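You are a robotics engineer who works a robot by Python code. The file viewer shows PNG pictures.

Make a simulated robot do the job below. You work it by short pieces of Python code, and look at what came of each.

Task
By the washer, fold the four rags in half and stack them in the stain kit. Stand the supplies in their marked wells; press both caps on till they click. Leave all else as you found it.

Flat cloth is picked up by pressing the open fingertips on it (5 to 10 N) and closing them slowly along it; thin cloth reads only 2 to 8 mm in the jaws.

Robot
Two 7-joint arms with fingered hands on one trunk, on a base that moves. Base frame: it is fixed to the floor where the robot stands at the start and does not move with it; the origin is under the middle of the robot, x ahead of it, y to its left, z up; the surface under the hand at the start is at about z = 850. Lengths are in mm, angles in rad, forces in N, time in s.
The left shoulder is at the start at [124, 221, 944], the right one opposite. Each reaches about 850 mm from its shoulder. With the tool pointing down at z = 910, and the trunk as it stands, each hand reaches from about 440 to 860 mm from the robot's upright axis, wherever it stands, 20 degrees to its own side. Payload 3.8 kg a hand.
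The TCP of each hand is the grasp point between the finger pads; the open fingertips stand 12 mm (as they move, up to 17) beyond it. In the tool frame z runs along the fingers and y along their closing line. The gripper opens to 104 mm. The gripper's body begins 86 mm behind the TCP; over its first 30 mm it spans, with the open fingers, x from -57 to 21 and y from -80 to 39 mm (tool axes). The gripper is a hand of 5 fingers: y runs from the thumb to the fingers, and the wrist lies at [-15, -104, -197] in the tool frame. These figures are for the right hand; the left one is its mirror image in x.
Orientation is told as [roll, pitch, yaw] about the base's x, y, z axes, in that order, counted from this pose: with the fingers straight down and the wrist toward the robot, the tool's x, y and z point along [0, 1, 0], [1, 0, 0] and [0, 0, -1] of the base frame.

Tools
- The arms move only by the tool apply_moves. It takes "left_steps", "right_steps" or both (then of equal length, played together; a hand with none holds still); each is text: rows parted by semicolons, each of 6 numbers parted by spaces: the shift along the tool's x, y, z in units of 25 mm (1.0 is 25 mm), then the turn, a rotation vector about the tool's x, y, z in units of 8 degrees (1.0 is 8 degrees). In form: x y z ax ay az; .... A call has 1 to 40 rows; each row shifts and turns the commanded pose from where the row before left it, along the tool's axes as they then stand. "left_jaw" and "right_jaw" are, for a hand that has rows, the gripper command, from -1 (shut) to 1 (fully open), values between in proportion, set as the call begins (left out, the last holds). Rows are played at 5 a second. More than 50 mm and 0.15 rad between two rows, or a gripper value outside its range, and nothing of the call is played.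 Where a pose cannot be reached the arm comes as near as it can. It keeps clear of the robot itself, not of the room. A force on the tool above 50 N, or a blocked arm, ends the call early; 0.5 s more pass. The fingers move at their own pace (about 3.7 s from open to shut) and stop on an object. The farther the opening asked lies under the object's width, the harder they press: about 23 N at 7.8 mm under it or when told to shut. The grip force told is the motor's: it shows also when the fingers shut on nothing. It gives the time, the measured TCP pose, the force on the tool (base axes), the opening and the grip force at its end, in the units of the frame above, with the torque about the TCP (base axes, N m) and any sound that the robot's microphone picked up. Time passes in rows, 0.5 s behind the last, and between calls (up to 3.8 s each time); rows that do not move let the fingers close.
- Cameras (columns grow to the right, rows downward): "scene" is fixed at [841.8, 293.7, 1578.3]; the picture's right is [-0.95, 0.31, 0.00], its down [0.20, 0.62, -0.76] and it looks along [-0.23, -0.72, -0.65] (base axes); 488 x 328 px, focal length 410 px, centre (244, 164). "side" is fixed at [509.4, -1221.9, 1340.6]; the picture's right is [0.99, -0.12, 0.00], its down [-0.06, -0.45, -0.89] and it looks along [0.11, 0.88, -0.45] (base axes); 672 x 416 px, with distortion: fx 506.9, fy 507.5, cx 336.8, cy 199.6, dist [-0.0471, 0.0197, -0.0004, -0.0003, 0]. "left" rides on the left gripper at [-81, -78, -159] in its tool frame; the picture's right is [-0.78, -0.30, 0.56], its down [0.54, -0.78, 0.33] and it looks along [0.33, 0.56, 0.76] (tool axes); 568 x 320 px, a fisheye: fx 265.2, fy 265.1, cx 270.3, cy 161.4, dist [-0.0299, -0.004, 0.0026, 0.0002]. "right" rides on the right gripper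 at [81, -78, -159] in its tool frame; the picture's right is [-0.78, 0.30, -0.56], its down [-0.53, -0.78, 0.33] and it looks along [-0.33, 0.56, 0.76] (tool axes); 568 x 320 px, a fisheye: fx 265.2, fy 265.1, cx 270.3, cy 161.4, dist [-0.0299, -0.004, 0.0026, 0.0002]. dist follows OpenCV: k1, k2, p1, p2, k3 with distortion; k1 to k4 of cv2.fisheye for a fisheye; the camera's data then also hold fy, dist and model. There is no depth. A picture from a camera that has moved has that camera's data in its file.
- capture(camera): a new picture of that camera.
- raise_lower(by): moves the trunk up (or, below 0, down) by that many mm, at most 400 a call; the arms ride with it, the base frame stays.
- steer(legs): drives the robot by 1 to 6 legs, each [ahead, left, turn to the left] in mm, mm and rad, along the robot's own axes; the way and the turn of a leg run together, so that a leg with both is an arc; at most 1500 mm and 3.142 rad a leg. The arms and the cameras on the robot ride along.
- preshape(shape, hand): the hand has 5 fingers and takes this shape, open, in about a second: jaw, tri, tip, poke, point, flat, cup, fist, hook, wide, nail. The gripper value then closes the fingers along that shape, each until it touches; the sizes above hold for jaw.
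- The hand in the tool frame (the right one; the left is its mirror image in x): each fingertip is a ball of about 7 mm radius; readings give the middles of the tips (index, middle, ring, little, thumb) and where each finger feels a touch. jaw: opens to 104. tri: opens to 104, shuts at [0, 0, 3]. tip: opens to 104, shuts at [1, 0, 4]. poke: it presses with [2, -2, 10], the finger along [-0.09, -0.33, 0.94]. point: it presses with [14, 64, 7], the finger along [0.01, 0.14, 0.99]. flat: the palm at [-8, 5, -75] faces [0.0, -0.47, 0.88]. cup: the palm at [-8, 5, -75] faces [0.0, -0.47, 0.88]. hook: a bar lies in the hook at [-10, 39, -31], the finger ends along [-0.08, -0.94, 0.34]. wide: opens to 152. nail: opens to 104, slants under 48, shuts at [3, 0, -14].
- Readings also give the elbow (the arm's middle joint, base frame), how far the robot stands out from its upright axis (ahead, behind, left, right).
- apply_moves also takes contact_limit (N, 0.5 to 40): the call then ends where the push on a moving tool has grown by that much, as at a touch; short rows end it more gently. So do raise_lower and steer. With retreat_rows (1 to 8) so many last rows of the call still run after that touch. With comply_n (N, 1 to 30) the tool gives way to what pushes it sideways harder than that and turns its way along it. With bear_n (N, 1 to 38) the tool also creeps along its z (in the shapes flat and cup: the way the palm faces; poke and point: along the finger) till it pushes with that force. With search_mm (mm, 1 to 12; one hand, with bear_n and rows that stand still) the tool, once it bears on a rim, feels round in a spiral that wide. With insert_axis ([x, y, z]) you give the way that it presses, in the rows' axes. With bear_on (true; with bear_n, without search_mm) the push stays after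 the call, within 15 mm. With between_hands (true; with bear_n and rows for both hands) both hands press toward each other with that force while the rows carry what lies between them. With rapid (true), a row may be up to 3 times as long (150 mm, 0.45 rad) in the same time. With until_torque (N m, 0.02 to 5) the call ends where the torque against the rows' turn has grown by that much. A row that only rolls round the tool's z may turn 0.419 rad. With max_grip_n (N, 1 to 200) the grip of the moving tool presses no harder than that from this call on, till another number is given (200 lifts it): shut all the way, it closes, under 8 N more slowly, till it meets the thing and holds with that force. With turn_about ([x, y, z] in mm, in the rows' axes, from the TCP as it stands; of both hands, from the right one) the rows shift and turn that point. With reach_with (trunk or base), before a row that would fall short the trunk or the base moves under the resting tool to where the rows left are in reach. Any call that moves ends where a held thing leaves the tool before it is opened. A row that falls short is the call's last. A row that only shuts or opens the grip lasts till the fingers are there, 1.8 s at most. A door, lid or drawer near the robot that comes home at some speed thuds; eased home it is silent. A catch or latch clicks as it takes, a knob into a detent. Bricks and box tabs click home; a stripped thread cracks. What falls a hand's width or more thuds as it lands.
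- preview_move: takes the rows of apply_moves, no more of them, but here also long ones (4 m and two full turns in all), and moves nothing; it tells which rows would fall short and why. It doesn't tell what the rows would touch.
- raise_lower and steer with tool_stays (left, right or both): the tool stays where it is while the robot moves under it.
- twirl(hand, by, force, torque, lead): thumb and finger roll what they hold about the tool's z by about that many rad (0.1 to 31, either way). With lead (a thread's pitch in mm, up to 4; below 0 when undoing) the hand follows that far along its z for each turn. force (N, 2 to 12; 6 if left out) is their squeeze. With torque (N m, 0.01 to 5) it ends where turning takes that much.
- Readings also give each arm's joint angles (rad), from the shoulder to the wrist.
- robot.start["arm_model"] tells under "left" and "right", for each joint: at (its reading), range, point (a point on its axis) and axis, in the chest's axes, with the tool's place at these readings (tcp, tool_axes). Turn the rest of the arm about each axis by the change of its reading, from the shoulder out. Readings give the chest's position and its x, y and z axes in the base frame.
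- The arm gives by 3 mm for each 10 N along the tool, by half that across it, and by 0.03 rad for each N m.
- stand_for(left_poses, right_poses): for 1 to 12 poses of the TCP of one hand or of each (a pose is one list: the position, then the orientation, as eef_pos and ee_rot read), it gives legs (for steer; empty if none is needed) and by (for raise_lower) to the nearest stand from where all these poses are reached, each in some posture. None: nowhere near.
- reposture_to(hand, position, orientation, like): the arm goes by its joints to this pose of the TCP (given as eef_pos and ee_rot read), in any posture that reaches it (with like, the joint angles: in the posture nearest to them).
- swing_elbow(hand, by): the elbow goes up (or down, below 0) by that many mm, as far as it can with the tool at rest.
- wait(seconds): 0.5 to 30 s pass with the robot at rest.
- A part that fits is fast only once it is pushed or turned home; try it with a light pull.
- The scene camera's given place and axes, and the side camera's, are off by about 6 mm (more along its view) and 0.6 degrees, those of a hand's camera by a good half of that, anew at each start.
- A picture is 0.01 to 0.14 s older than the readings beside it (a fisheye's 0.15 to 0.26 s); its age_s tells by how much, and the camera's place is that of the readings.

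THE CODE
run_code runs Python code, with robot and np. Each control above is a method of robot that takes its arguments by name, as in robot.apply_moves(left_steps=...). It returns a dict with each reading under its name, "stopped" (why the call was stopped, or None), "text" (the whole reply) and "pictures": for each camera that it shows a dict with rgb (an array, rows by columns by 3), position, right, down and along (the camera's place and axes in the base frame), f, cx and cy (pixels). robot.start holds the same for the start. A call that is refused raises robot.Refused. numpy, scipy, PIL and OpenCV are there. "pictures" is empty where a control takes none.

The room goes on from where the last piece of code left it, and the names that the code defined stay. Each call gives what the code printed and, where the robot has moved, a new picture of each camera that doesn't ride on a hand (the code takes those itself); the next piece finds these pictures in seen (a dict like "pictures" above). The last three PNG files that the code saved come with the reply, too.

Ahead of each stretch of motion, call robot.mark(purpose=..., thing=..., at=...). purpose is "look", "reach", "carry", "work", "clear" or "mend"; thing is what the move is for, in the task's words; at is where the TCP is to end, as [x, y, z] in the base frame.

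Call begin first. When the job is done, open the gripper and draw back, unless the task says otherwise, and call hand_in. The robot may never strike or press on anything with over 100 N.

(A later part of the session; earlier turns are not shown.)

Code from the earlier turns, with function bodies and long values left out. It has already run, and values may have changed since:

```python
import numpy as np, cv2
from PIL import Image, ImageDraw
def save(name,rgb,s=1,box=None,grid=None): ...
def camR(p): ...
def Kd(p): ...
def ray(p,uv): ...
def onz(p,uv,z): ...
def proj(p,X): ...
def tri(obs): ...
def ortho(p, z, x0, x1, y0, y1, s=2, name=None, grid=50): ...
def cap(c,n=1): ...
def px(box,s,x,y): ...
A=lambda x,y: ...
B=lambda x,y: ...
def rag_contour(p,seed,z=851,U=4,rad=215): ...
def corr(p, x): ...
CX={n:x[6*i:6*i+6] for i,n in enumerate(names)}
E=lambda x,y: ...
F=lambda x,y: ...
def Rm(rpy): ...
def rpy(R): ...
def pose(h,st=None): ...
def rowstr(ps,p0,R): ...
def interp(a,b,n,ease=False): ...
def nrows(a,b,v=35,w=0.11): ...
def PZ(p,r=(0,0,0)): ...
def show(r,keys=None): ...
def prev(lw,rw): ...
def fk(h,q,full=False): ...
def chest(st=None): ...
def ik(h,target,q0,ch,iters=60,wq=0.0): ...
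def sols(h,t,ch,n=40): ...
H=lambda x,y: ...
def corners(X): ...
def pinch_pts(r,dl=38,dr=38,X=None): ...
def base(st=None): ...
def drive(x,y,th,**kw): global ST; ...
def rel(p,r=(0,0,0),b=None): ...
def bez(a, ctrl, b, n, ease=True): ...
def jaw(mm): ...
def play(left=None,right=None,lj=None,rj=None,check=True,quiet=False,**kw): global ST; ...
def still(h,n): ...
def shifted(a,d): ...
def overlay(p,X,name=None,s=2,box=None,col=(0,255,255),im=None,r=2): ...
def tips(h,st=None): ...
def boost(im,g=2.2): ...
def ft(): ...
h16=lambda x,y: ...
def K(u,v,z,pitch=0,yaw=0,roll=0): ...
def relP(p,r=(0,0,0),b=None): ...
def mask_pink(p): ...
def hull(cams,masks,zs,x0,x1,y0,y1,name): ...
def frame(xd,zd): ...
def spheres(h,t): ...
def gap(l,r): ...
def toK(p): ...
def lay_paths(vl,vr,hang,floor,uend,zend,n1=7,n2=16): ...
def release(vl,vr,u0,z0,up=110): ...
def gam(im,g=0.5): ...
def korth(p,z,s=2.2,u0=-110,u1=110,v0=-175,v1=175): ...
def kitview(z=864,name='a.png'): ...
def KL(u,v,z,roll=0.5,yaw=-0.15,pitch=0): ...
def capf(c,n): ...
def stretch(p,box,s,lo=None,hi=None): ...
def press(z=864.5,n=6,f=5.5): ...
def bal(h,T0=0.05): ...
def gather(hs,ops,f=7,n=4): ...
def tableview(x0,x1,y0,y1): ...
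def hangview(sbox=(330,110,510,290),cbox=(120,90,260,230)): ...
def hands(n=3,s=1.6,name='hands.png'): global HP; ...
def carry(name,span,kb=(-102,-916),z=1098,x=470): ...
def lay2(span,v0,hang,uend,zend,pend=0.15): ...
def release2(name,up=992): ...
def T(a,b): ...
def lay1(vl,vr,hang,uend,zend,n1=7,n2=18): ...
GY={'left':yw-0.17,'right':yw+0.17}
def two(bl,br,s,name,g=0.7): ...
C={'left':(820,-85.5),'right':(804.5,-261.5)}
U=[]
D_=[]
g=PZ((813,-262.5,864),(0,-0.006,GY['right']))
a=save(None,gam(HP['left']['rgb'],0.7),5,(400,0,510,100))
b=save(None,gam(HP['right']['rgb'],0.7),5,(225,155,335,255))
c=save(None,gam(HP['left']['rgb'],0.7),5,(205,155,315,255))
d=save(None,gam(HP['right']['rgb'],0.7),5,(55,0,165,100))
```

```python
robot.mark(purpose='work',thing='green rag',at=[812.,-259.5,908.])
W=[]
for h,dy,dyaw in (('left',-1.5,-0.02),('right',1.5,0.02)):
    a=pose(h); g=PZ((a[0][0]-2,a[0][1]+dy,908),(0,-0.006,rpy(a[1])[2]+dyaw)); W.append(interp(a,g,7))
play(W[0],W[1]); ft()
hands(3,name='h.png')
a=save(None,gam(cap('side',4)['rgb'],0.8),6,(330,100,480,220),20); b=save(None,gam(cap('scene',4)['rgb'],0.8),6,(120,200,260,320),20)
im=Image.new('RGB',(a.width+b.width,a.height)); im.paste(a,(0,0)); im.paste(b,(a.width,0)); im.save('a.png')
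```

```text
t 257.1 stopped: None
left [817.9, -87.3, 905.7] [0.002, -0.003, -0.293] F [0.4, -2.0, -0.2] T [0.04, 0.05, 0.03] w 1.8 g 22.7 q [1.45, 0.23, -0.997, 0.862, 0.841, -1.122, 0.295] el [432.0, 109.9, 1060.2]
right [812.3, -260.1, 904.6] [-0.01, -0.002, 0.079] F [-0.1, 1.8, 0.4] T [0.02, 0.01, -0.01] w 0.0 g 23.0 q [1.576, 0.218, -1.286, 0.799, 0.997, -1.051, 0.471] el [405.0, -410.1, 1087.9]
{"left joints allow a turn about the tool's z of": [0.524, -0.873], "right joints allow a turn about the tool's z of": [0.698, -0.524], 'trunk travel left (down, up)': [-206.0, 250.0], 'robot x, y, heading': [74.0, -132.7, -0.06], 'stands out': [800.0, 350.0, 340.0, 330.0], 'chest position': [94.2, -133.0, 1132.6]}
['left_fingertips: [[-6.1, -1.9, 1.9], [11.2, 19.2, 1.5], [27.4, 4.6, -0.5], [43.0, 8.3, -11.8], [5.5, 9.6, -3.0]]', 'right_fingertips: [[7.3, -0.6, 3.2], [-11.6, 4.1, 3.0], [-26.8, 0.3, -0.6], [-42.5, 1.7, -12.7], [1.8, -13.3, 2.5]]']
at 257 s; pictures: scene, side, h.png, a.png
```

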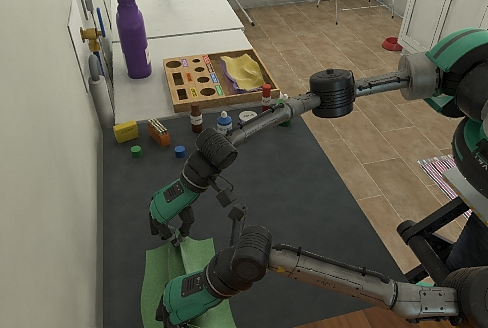

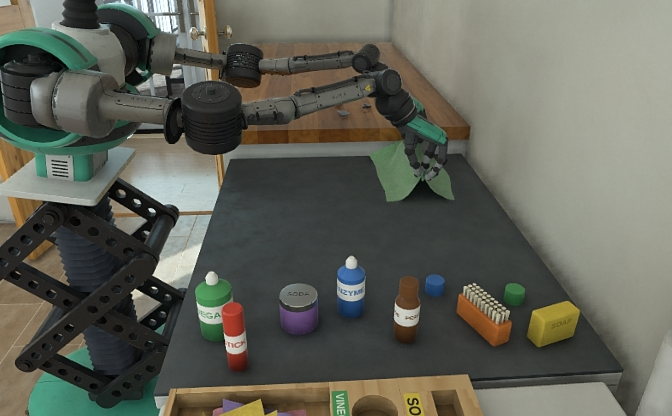

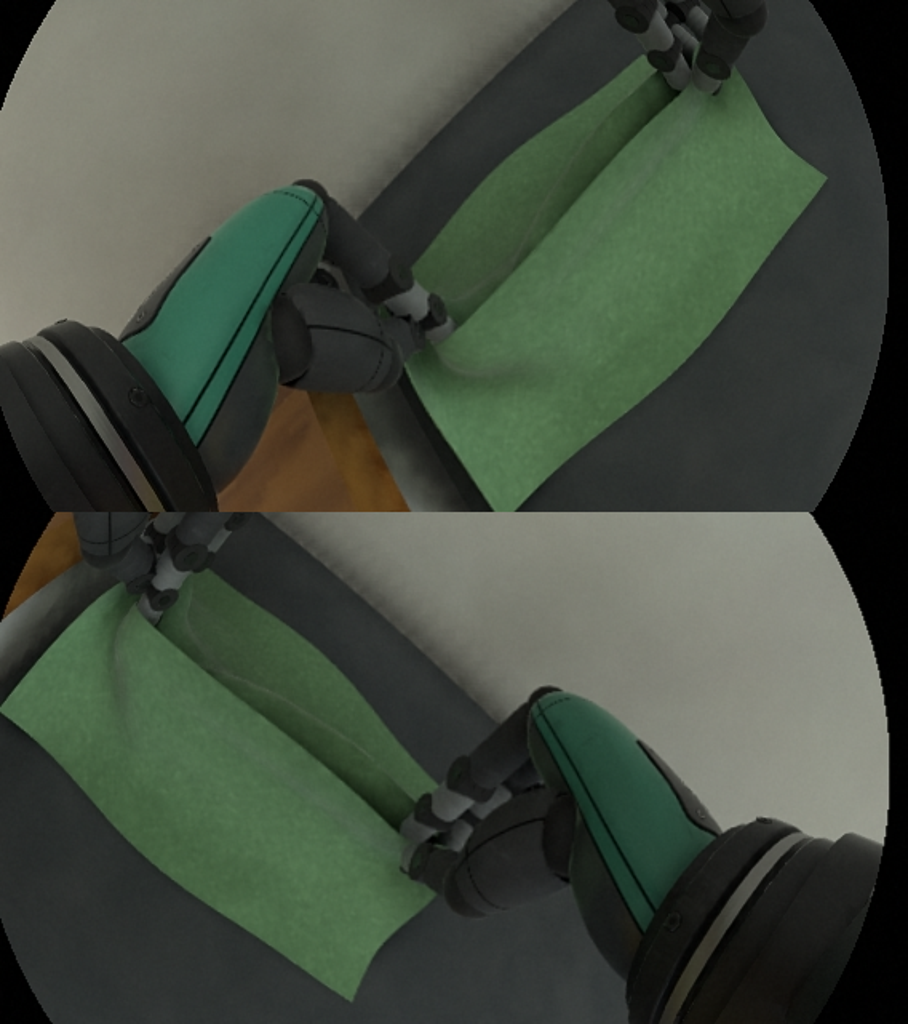

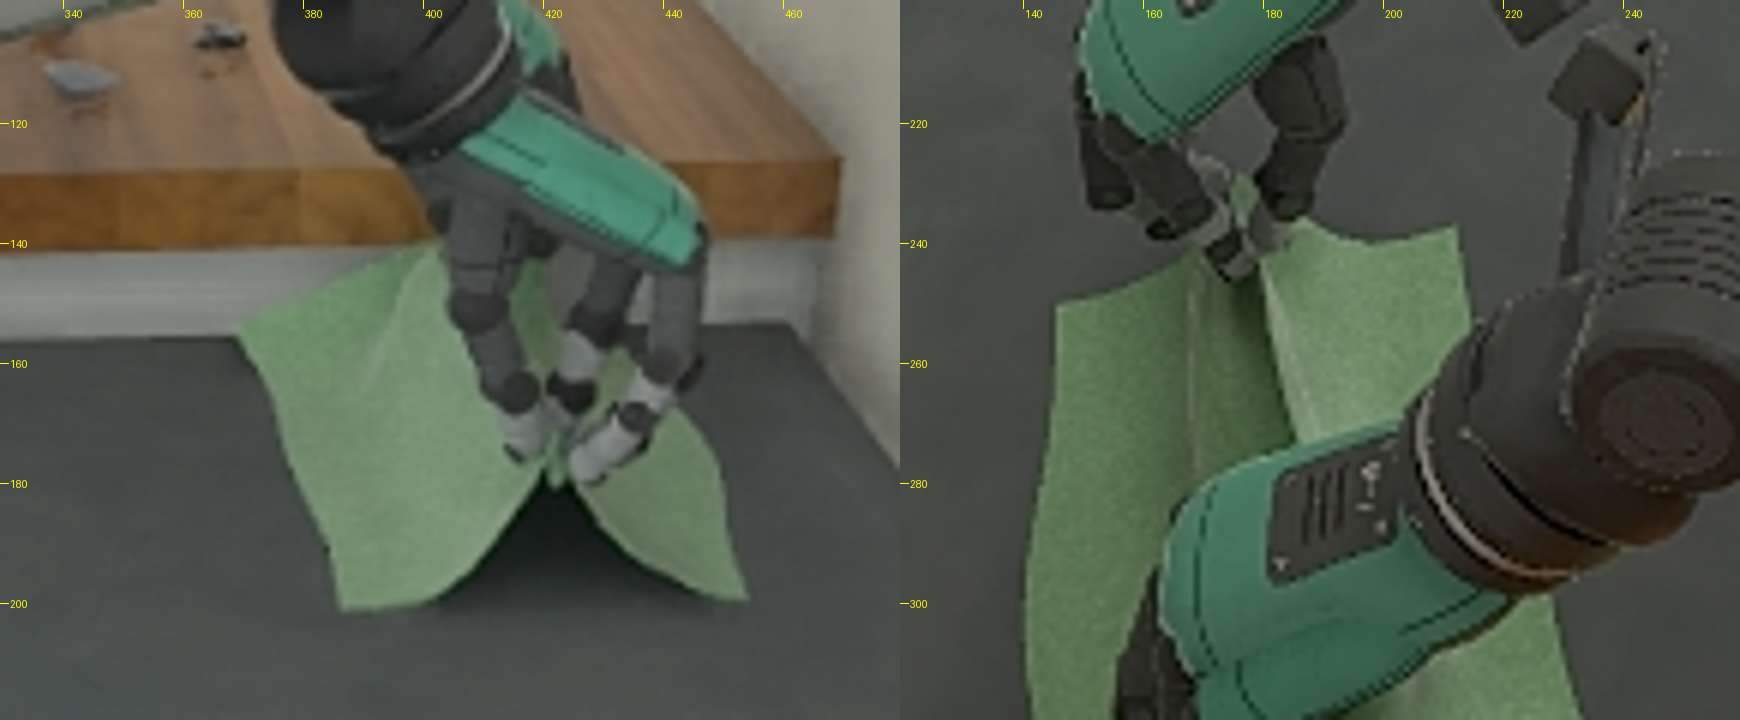

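```python
YW=0.215; span=168.5
gl=relP((690,span/2-40,1005),(0,-0.03,-YW)); gr=relP((690,-span/2-40,1005),(0,-0.03,YW))
print(gl[0],gr[0],gap(gl,gr),gap(pose('left'),pose('right')))
W=[]
for h,g,dy in (('left',gl,-2),('right',gr,2)):
    a=pose(h); W.append(bez(a,[a[0]+[0,dy*1.5,45],a[0]*0.7+g[0]*0.3+[0,0,60]],g,10))
print([gap(a,b)[0] for a,b in zip(*W)],[round(float(np.linalg.norm(a[0]-b[0])),1) for a,b in zip(*W)])
robot.mark(purpose='carry',thing='green rag',at=[float(v) for v in gr[0]])
play(W[0],W[1]); ft()
hands(3,name='h.png')
a=save(None,gam(cap('side',4)['rgb'],0.8),6,(320,80,480,220),20); b=save(None,gam(cap('scene',4)['rgb'],0.8),6,(130,170,270,310),20)
im=Image.new('RGB',(a.width+b.width,a.height)); im.paste(a,(0,0)); im.paste(b,(a.width,0)); im.save('a.png')
```

```text
[ 765.41 -129.9  1005.  ] [ 755.31 -298.1  1005.  ] (-2, (np.int64(0), np.int64(0))) (-6, (np.int64(0), np.int64(0)))
[-6, -7, -7, -6, -5, -4, -3, -3, -3, -2] [171.9, 170.9, 170.2, 169.9, 169.9, 169.9, 169.8, 169.5, 169.0, 168.5]
t 259.9 stopped: None
left [764.4, -129.5, 1004.3] [0.004, -0.026, -0.281] F [0.5, -0.9, -0.2] T [-0.01, 0.08, 0.0] w 1.5 g 22.8 q [1.532, 0.278, -0.991, 1.185, 0.826, -1.379, 0.513] el [435.0, 122.9, 1085.1]
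right [755.5, -299.2, 1005.1] [0.007, -0.033, 0.154] F [0.1, 1.2, 0.4] T [-0.02, 0.05, -0.03] w 0.0 g 22.8 q [1.644, 0.532, -1.204, 1.272, 1.089, -1.244, 0.492] el [375.9, -496.9, 1112.9]
{"left joints allow a turn about the tool's z of": [1.047, -1.222], "right joints allow a turn about the tool's z of": [1.396, -1.047], 'trunk travel left (down, up)': [-206.0, 250.0], 'robot x, y, heading': [74.0, -132.7, -0.06], 'stands out': [750.0, 350.0, 360.0, 420.0], 'chest position': [94.0, -133.3, 1132.7]}
['left_fingertips: [[-6.2, -2.9, 2.2], [11.2, 19.2, 1.5], [27.4, 4.6, -0.5], [43.0, 8.3, -11.8], [5.2, 10.0, -2.8]]', 'right_fingertips: [[7.3, -0.6, 3.2], [-11.6, 4.1, 3.0], [-26.8, 0.3, -0.6], [-42.5, 1.7, -12.7], [1.6, -12.3, 1.9]]']
at 261 s; pictures: scene, side, h.png, a.png
```

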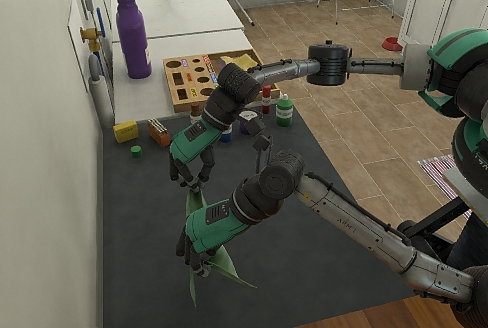

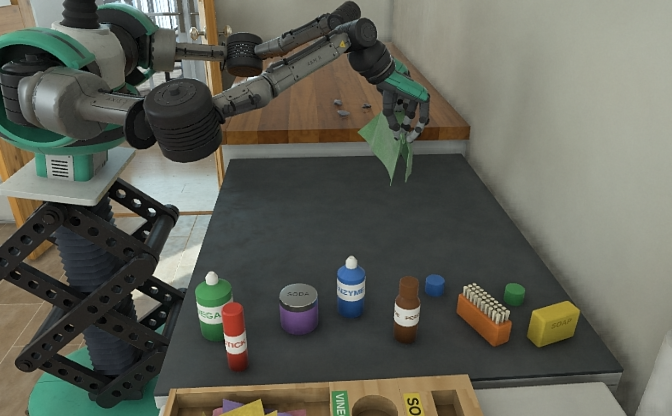

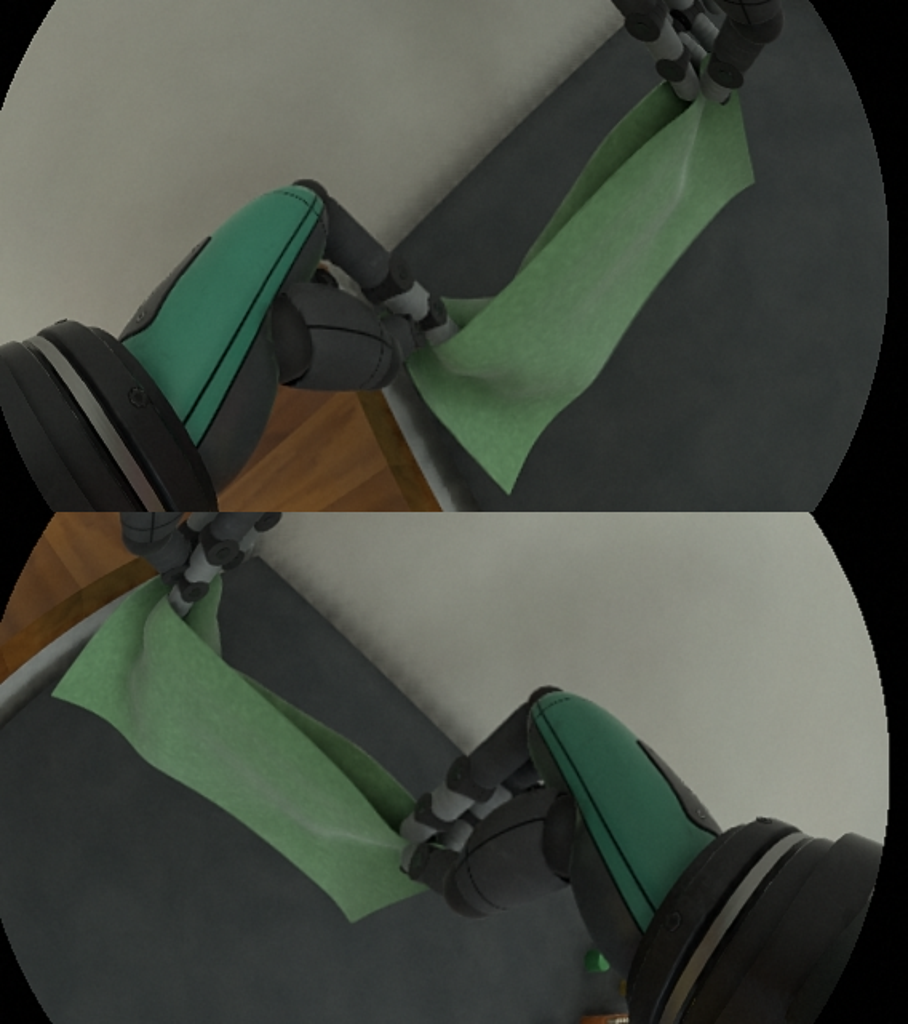

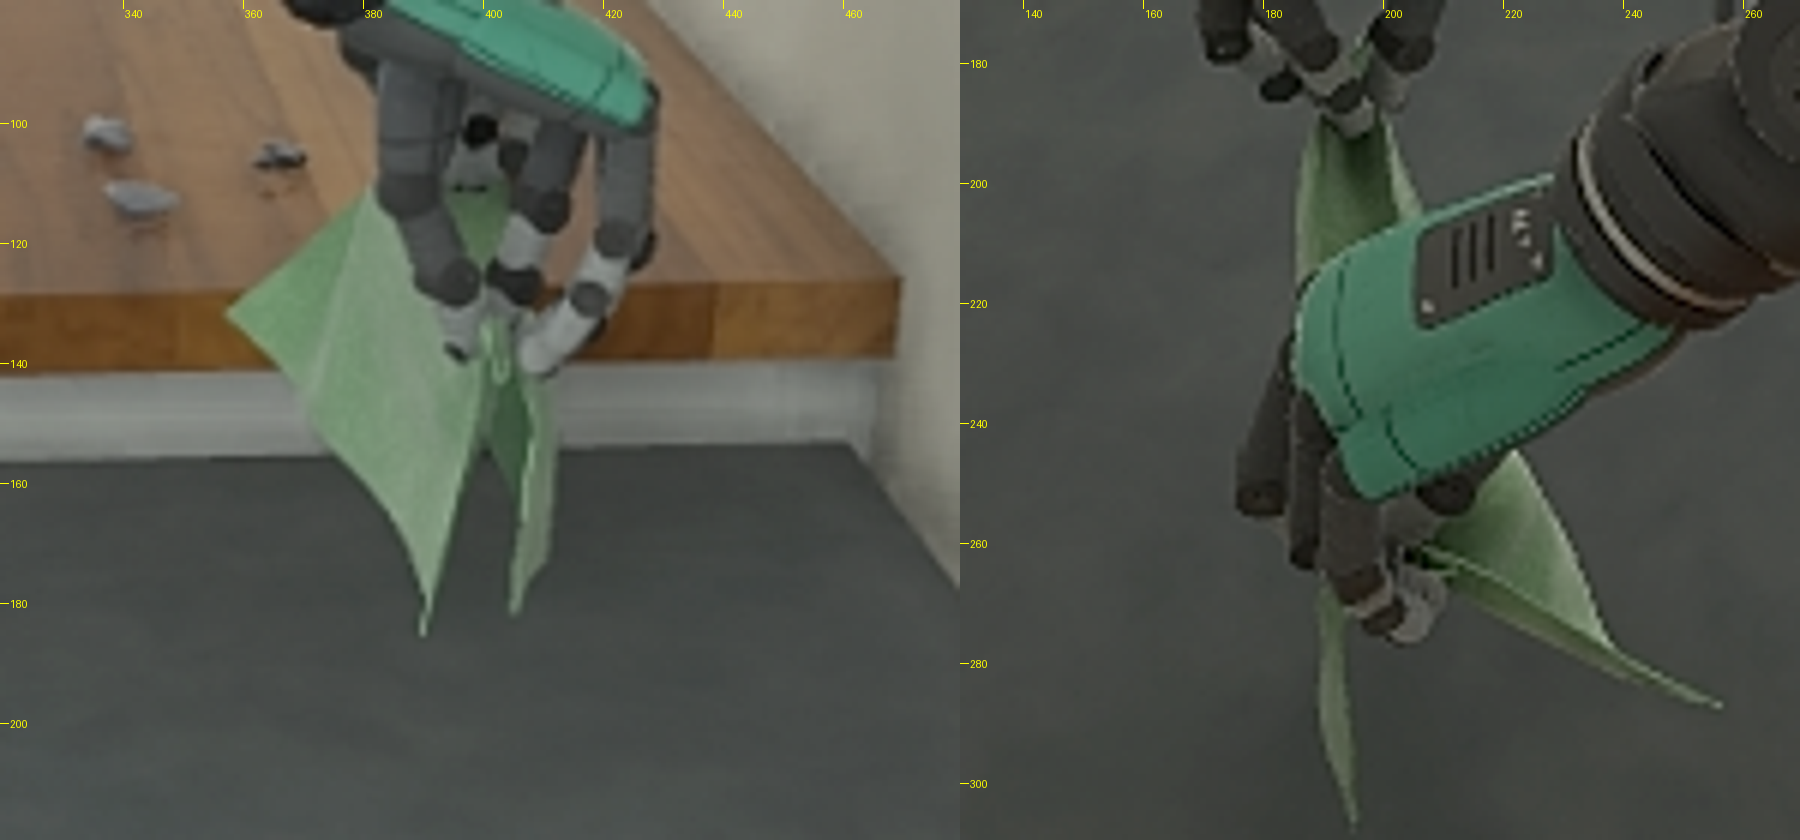

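```python
SD=corr(cap('side',2),CX['side']); SC=corr(cap('scene',2),CX['scene']); L=corr(HP['left'],CX['left']); R=corr(HP['right'],CX['right'])
pl,pr=pose('left')[0],pose('right')[0]
f=np.array([np.cos(-0.06),np.sin(-0.06),0]); s_=np.array([-f[1],f[0],0])
def rl(X,p): d=X-p; return np.round([d@f,d@s_,d[2]],0)
r=tri([(SD,(357,131.7)),(SC,(256.5,287.2)),(L,(510/1.6,494/1.6))]); print('NL rel left',rl(r[0],pl),r[1])
r=tri([(SD,(390,185.5)),(L,(755/1.6,183/1.6)),(R,(352/1.6,(923-512)/1.6))]); print('NR rel right',rl(r[0],pr),r[1])
for z in (900,910,920): print('FR',z,rl(onz(SD,(405.3,182),z),pr),'FL',rl(onz(SC,(195,308),z),pl))
print(np.linalg.norm(pl-pr))
```

```text
NL rel left [-68.  39. -68.] [array([0. , 0.4]), array([-0.4, -0.5]), array([-1. ,  1.2])]
NR rel right [-25. -26. -99.] [array([ 0.1, -0.2]), array([-1. ,  1.6]), array([1.5, 1.3])]
FR 900 [  11.    0. -105.] FL [  43.   30. -104.]
FR 910 [  6. -21. -95.] FL [ 43.  36. -94.]
FR 920 [  2. -42. -85.] FL [ 43.  42. -84.]
169.9351052608024
at 261 s; pictures: none, as the robot has not moved
```

```python
carry('green rag',168,x=470)
print(toK(pose('left')[0]),toK(pose('right')[0]))
hands(2,name='h.png')
sc=cap('scene',6)
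save('a.png',gam(sc['rgb'],0.8),7,(190,0,320,110),20)
```

```text
t 263.2 stopped: None
left [548.0, -74.1, 1097.1] [0.002, -0.106, -0.274] F [0.3, -0.6, 0.1] T [0.03, 0.08, 0.02] w 1.5 g 22.9 q [1.524, 0.703, -0.831, 2.171, 1.058, -1.805, 0.955] el [392.8, 242.1, 1096.0]
right [537.5, -241.1, 1097.9] [-0.004, -0.097, 0.152] F [0.3, 0.0, 0.3] T [0.04, 0.06, 0.03] w 0.0 g 22.9 q [1.765, 0.792, -1.084, 2.154, 1.194, -1.648, 1.04] el [330.1, -560.1, 1145.9]
{"left joints allow a turn about the tool's z of": [3.491, -2.618], "right joints allow a turn about the tool's z of": [2.618, -3.491], 'trunk travel left (down, up)': [-206.0, 250.0], 'robot x, y, heading': [74.0, -132.7, -0.06], 'stands out': [530.0, 350.0, 470.0, 480.0], 'chest position': [93.9, -133.1, 1132.5]}
t 268.1 stopped: None
left [366.8, -854.9, 1097.5] [0.002, -0.105, -0.276] F [0.1, -0.6, -0.1] T [0.04, 0.01, 0.03] w 1.5 g 22.9 q [1.524, 0.702, -0.831, 2.166, 1.059, -1.805, 0.953] el [213.1, -537.1, 1096.1]
right [355.7, -1021.7, 1097.8] [-0.002, -0.096, 0.152] F [0.0, 0.0, 0.4] T [0.02, 0.03, 0.02] w 0.0 g 23.2 q [1.763, 0.792, -1.084, 2.15, 1.196, -1.648, 1.038] el [148.0, -1338.2, 1146.0]
{'trunk travel left (down, up)': [-206.0, 250.0], 'robot x, y, heading': [-102.8, -908.7, -0.067], 'stands out': [530.0, 340.0, 460.0, 480.0], 'chest position': [-87.6, -912.9, 1132.5]}
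['left_fingertips: [[-6.2, -2.9, 2.2], [11.2, 19.2, 1.5], [27.4, 4.6, -0.5], [43.0, 8.3, -11.8], [4.8, 11.0, -4.3]]', 'right_fingertips: [[7.3, -0.6, 3.2], [-10.2, 2.1, 3.0], [-26.8, 0.3, -0.6], [-42.5, 1.7, -12.7], [1.6, -12.3, 1.9]]']
[ -92.69   88.14 1097.5 ] [ -94.6   -79.02 1097.8 ]
at 269 s; pictures: scene, side, h.png, a.png
```

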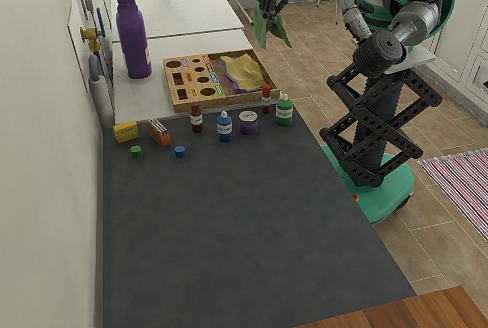

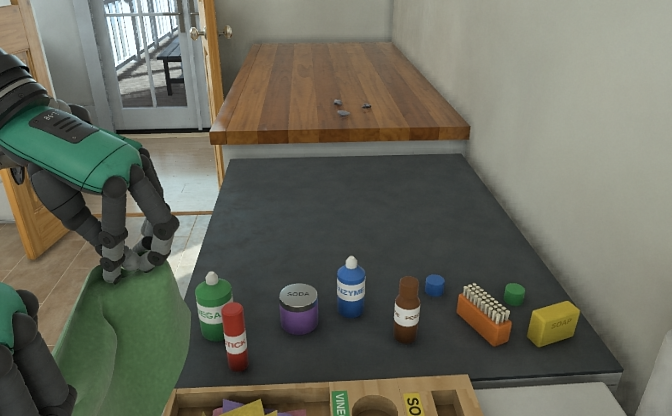

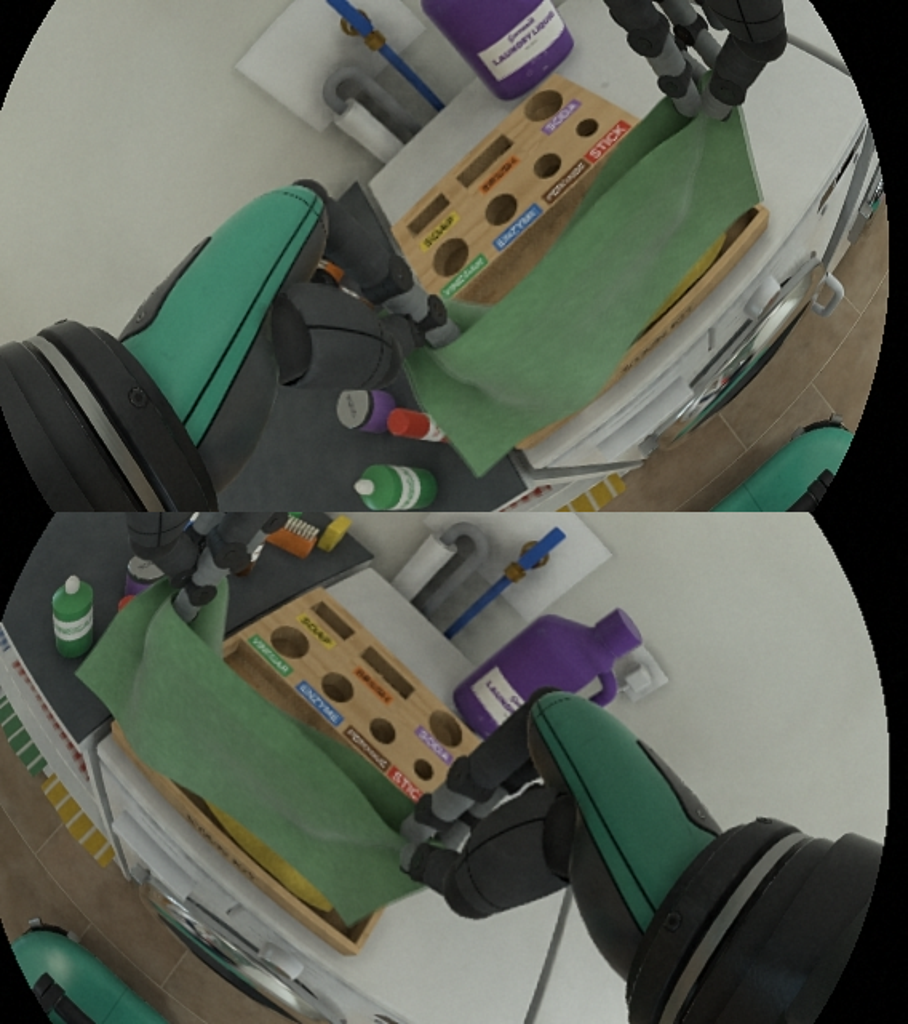

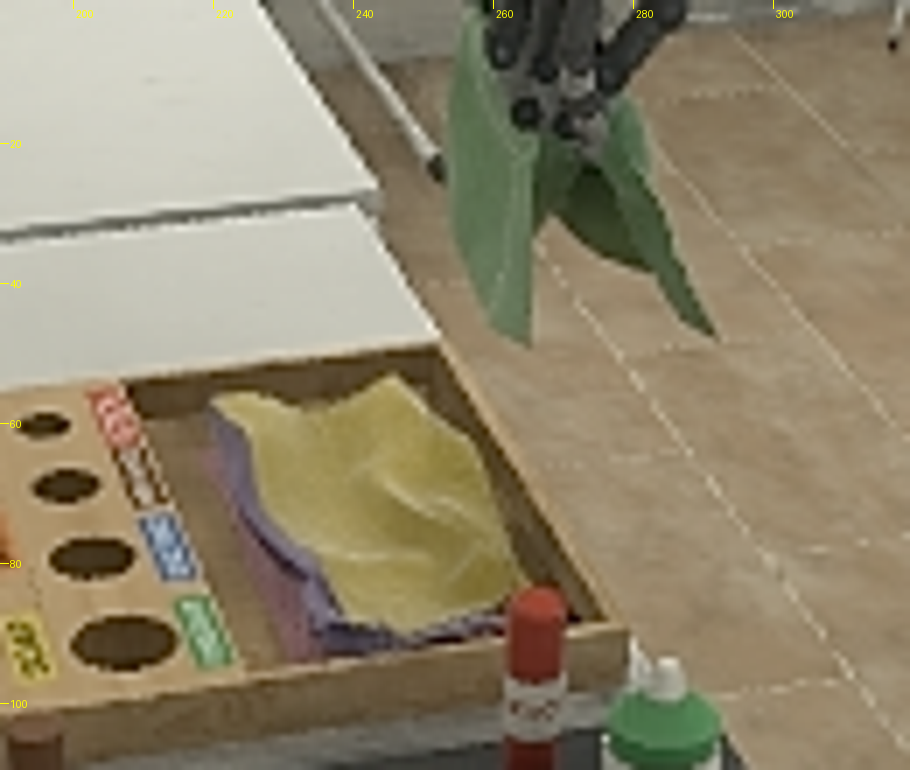

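```python
span=167.5; v0=3
W=[]
for h,v,y_ in (('left',v0+span/2,-YW),('right',v0-span/2,YW)):
    s=K(-118,v,959,0.08,y_); m=K(-30,v,961,0.1,y_); e=K(31,v,905,0.18,y_)
    w=bez(pose(h),[K(-140,v,1040)[0],K(-160,v,960)[0]],s,9,ease=False)
    w+=interp(s,m,6,ease=False)
    w+=bez(m,[K(0,v,957)[0],K(22,v,930)[0]],e,9,ease=False)
    W.append(w)
for a,b in zip(*W): print(np.round(toK(a[0])), gap(a,b)[0],end='; ')
robot.mark(purpose='carry',thing='green rag',at=[float(v) for v in W[1][-1][0]])
play(W[0][:16],W[1][:16])
hands(2,name='h.png')
sc=cap('scene',6)
save('a.png',gam(sc['rgb'],0.8),7,(190,0,320,110),20)
```

```text
[-104.   88. 1083.] -1; [-114.   88. 1068.] -2; [-122.   87. 1052.] -3; [-130.   87. 1035.] -5; [-136.   87. 1018.] -6; [-140.   87. 1001.] -7; [-141.   87.  983.] -8; [-134.   87.  966.] -10; [-118.   87.  959.] -11; [-103.   87.  959.] -11; [-89.  87. 960.] -11; [-74.  87. 960.] -12; [-59.  87. 960.] -12; [-45.  87. 961.] -12; [-30.  87. 961.] -12; [-21.  87. 959.] -13; [-12.  87. 955.] -14; [ -3.  87. 951.] -14; [  4.  87. 945.] -15; [ 11.  87. 938.] -16; [ 17.  87. 930.] -16; [ 23.  87. 922.] -17; [ 27.  87. 914.] -18; [ 31.  87. 905.] -18; t 272.7 stopped: None
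left [438.7, -859.0, 958.2] [0.002, 0.11, -0.267] F [0.0, -0.8, -0.2] T [0.03, -0.01, 0.02] w 1.5 g 22.8 q [1.389, 0.656, -1.056, 1.859, 0.97, -1.573, 0.819] el [212.9, -551.2, 1057.0]
right [430.4, -1026.4, 958.4] [-0.004, 0.11, 0.16] F [0.1, 0.4, 0.2] T [0.02, 0.02, 0.0] w 0.0 g 23.0 q [1.557, 0.698, -1.253, 1.841, 1.08, -1.456, 0.86] el [166.1, -1315.9, 1093.7]
{"left joints allow a turn about the tool's z of": [2.269, -2.443], "right joints allow a turn about the tool's z of": [2.443, -2.269], 'trunk travel left (down, up)': [-206.0, 250.0], 'robot x, y, heading': [-102.8, -908.4, -0.067], 'stands out': [600.0, 340.0, 460.0, 460.0], 'chest position': [-87.2, -911.3, 1133.4]}
at 273 s; pictures: scene, side, h.png, a.png
```

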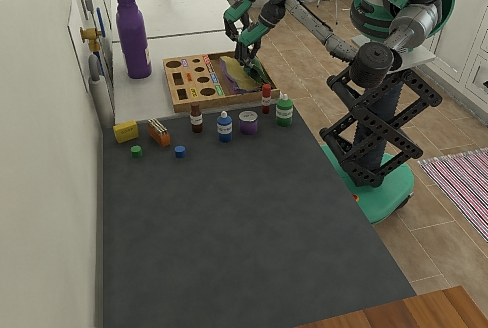

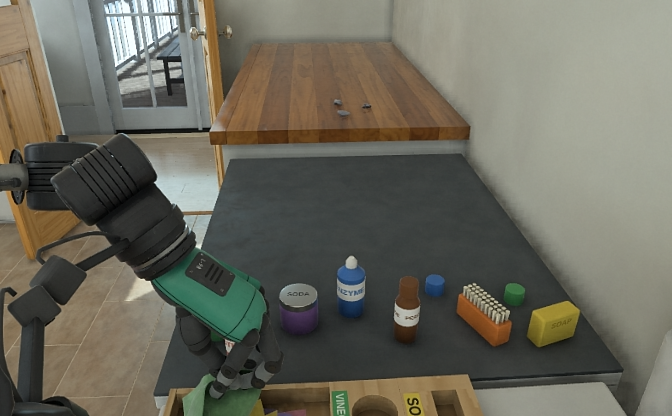

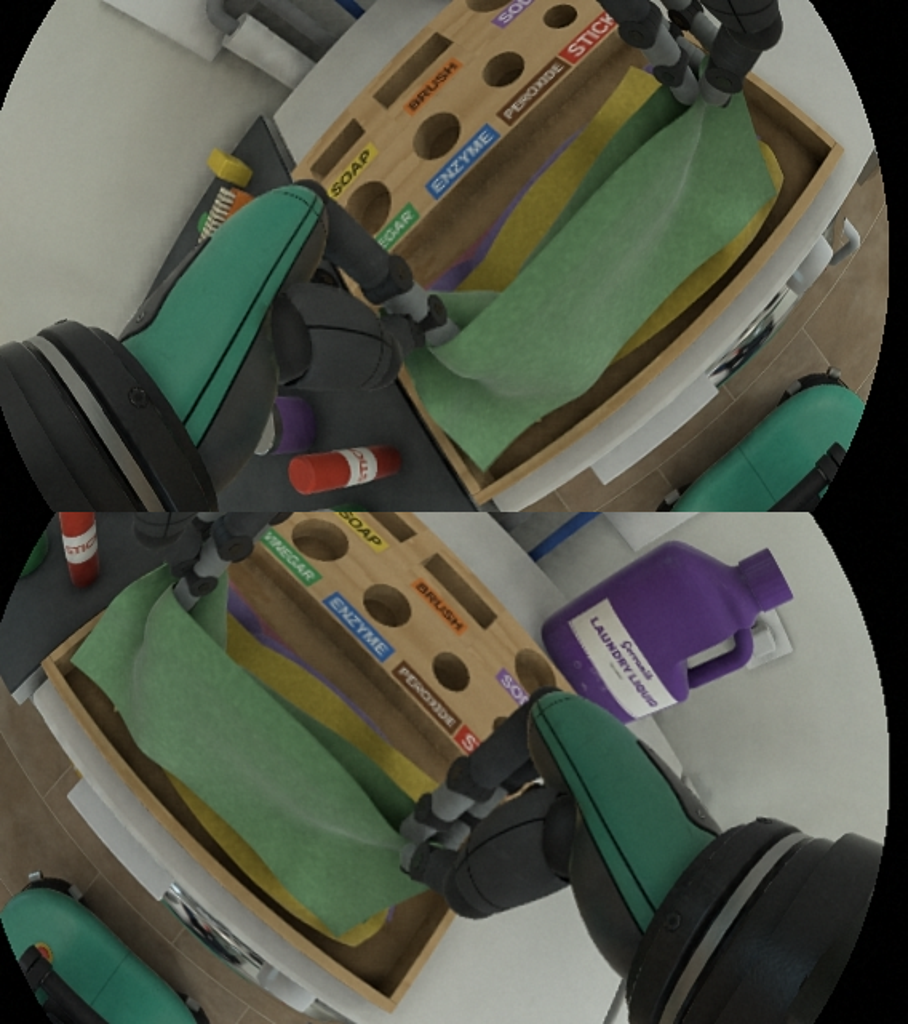

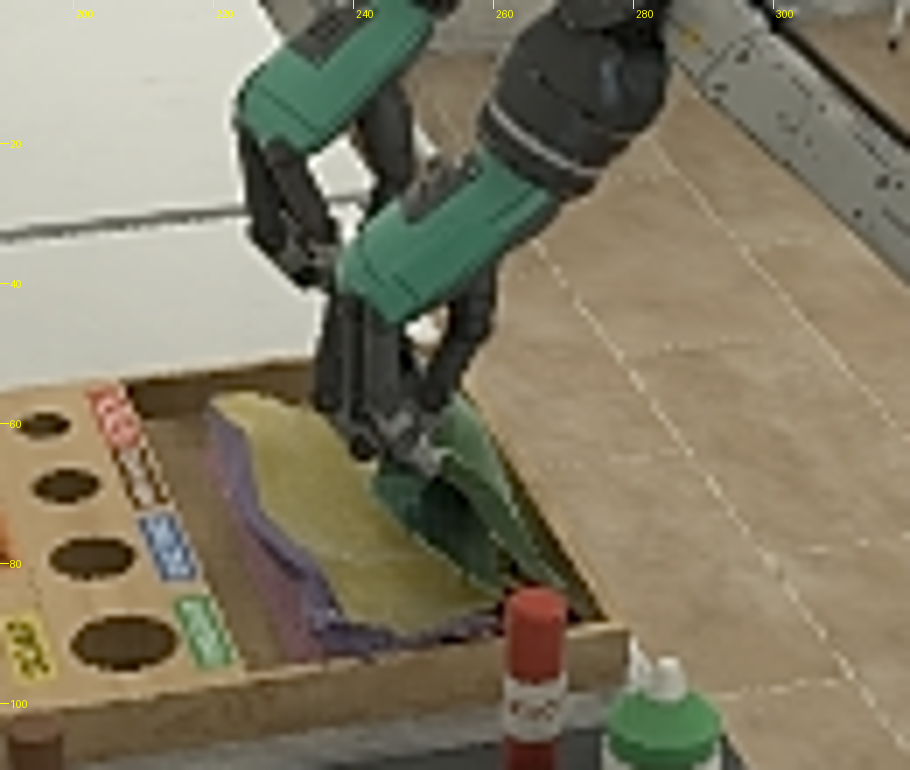

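```python
W=[]
for h,v,y_ in (('left',v0+span/2,-0.225),('right',v0-span/2,0.225)):
    W.append(bez(pose(h),[K(2,v,948)[0],K(20,v,926)[0]],K(30,v,904,0.11,y_),8,ease=False))
play(W[0],W[1]); ft()
hands(3,name='h.png')
kitview(890)
```

```text
t 275.1 stopped: None
left [489.5, -863.0, 904.3] [-0.007, 0.112, -0.284] F [0.2, -0.6, 0.1] T [0.0, 0.05, 0.02] w 1.5 g 23.0 q [1.356, 0.588, -1.119, 1.637, 0.922, -1.403, 0.709] el [218.9, -569.2, 1042.2]
right [479.7, -1029.5, 904.5] [0.002, 0.112, 0.168] F [0.0, 0.4, 0.5] T [0.01, 0.02, 0.01] w 0.0 g 23.0 q [1.508, 0.621, -1.316, 1.628, 1.028, -1.304, 0.764] el [177.0, -1297.0, 1075.0]
{"left joints allow a turn about the tool's z of": [1.745, -2.094], "right joints allow a turn about the tool's z of": [1.92, -1.745], 'trunk travel left (down, up)': [-206.0, 250.0], 'robot x, y, heading': [-102.8, -908.4, -0.067], 'stands out': [660.0, 340.0, 440.0, 440.0], 'chest position': [-86.7, -911.2, 1132.2]}
['left_fingertips: [[-6.2, -2.9, 2.2], [11.2, 19.2, 1.5], [27.4, 4.6, -0.5], [43.0, 8.3, -11.8], [4.8, 11.0, -4.3]]', 'right_fingertips: [[7.3, -0.6, 3.2], [-10.2, 2.1, 3.0], [-26.8, 0.3, -0.6], [-42.5, 1.7, -12.7], [1.6, -12.3, 1.9]]']
at 275 s; pictures: scene, side, h.png, a.png
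```

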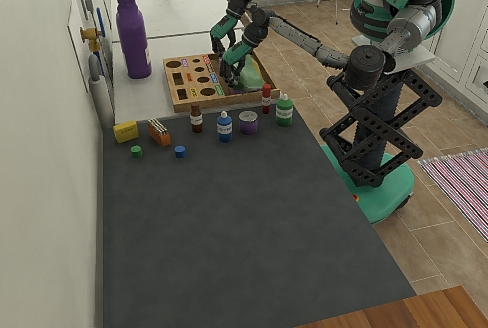

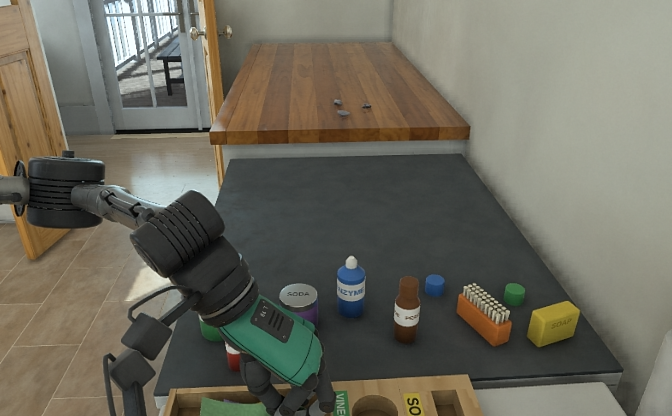

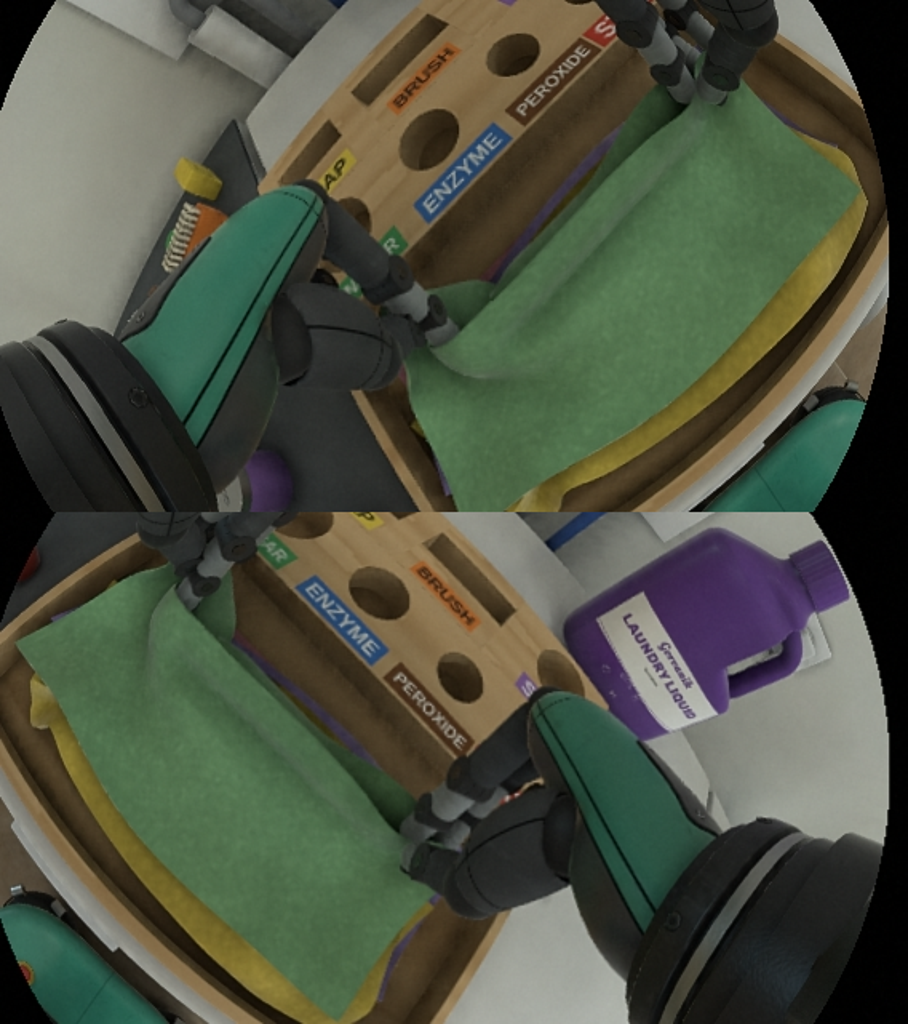

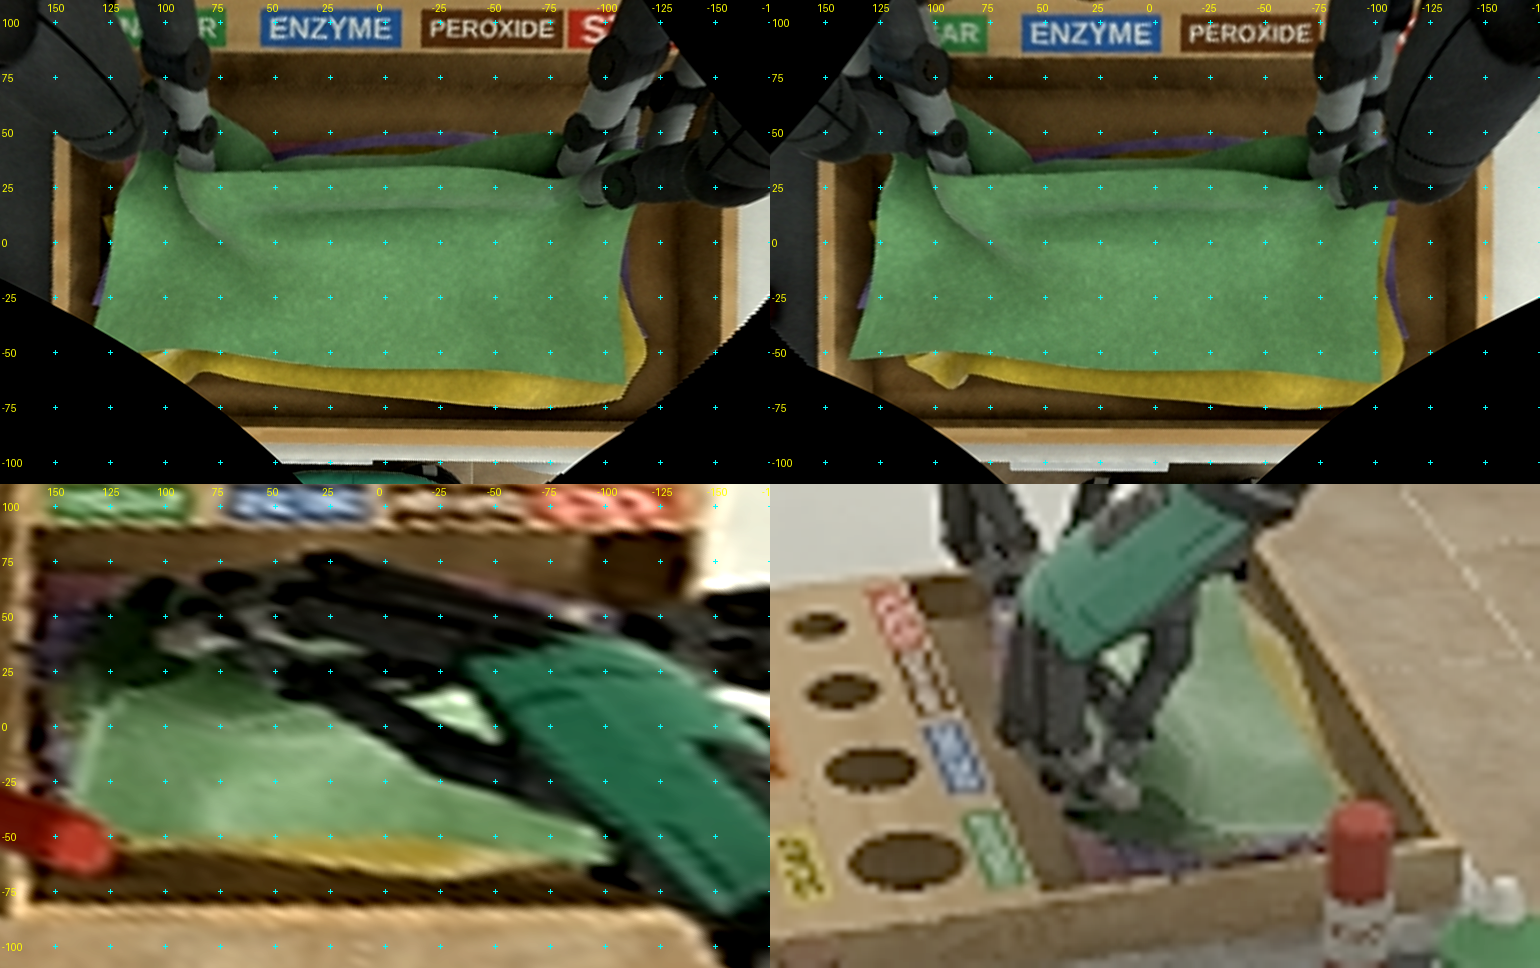

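```python
hands(8,name=None)
two((425,30,560,160),(170,190,300,320),7,'r.png',g=0.8)
two((225,160,355,320),(0,10,160,150),6,'l.png',g=0.8)
sc=cap('scene',12); sd=cap('side',8)
a=save(None,gam(sc['rgb'],0.65),13,(212,50,280,100),10); b=save(None,gam(sd['rgb'],0.7),7,(180,370,320,416),10)
im=Image.new('RGB',(max(a.width,b.width),a.height+b.height)); im.paste(a,(0,0)); im.paste(b,(0,a.height)); im.save('a.png')
```

```text
at 275 s; pictures: r.png, l.png, a.png
```

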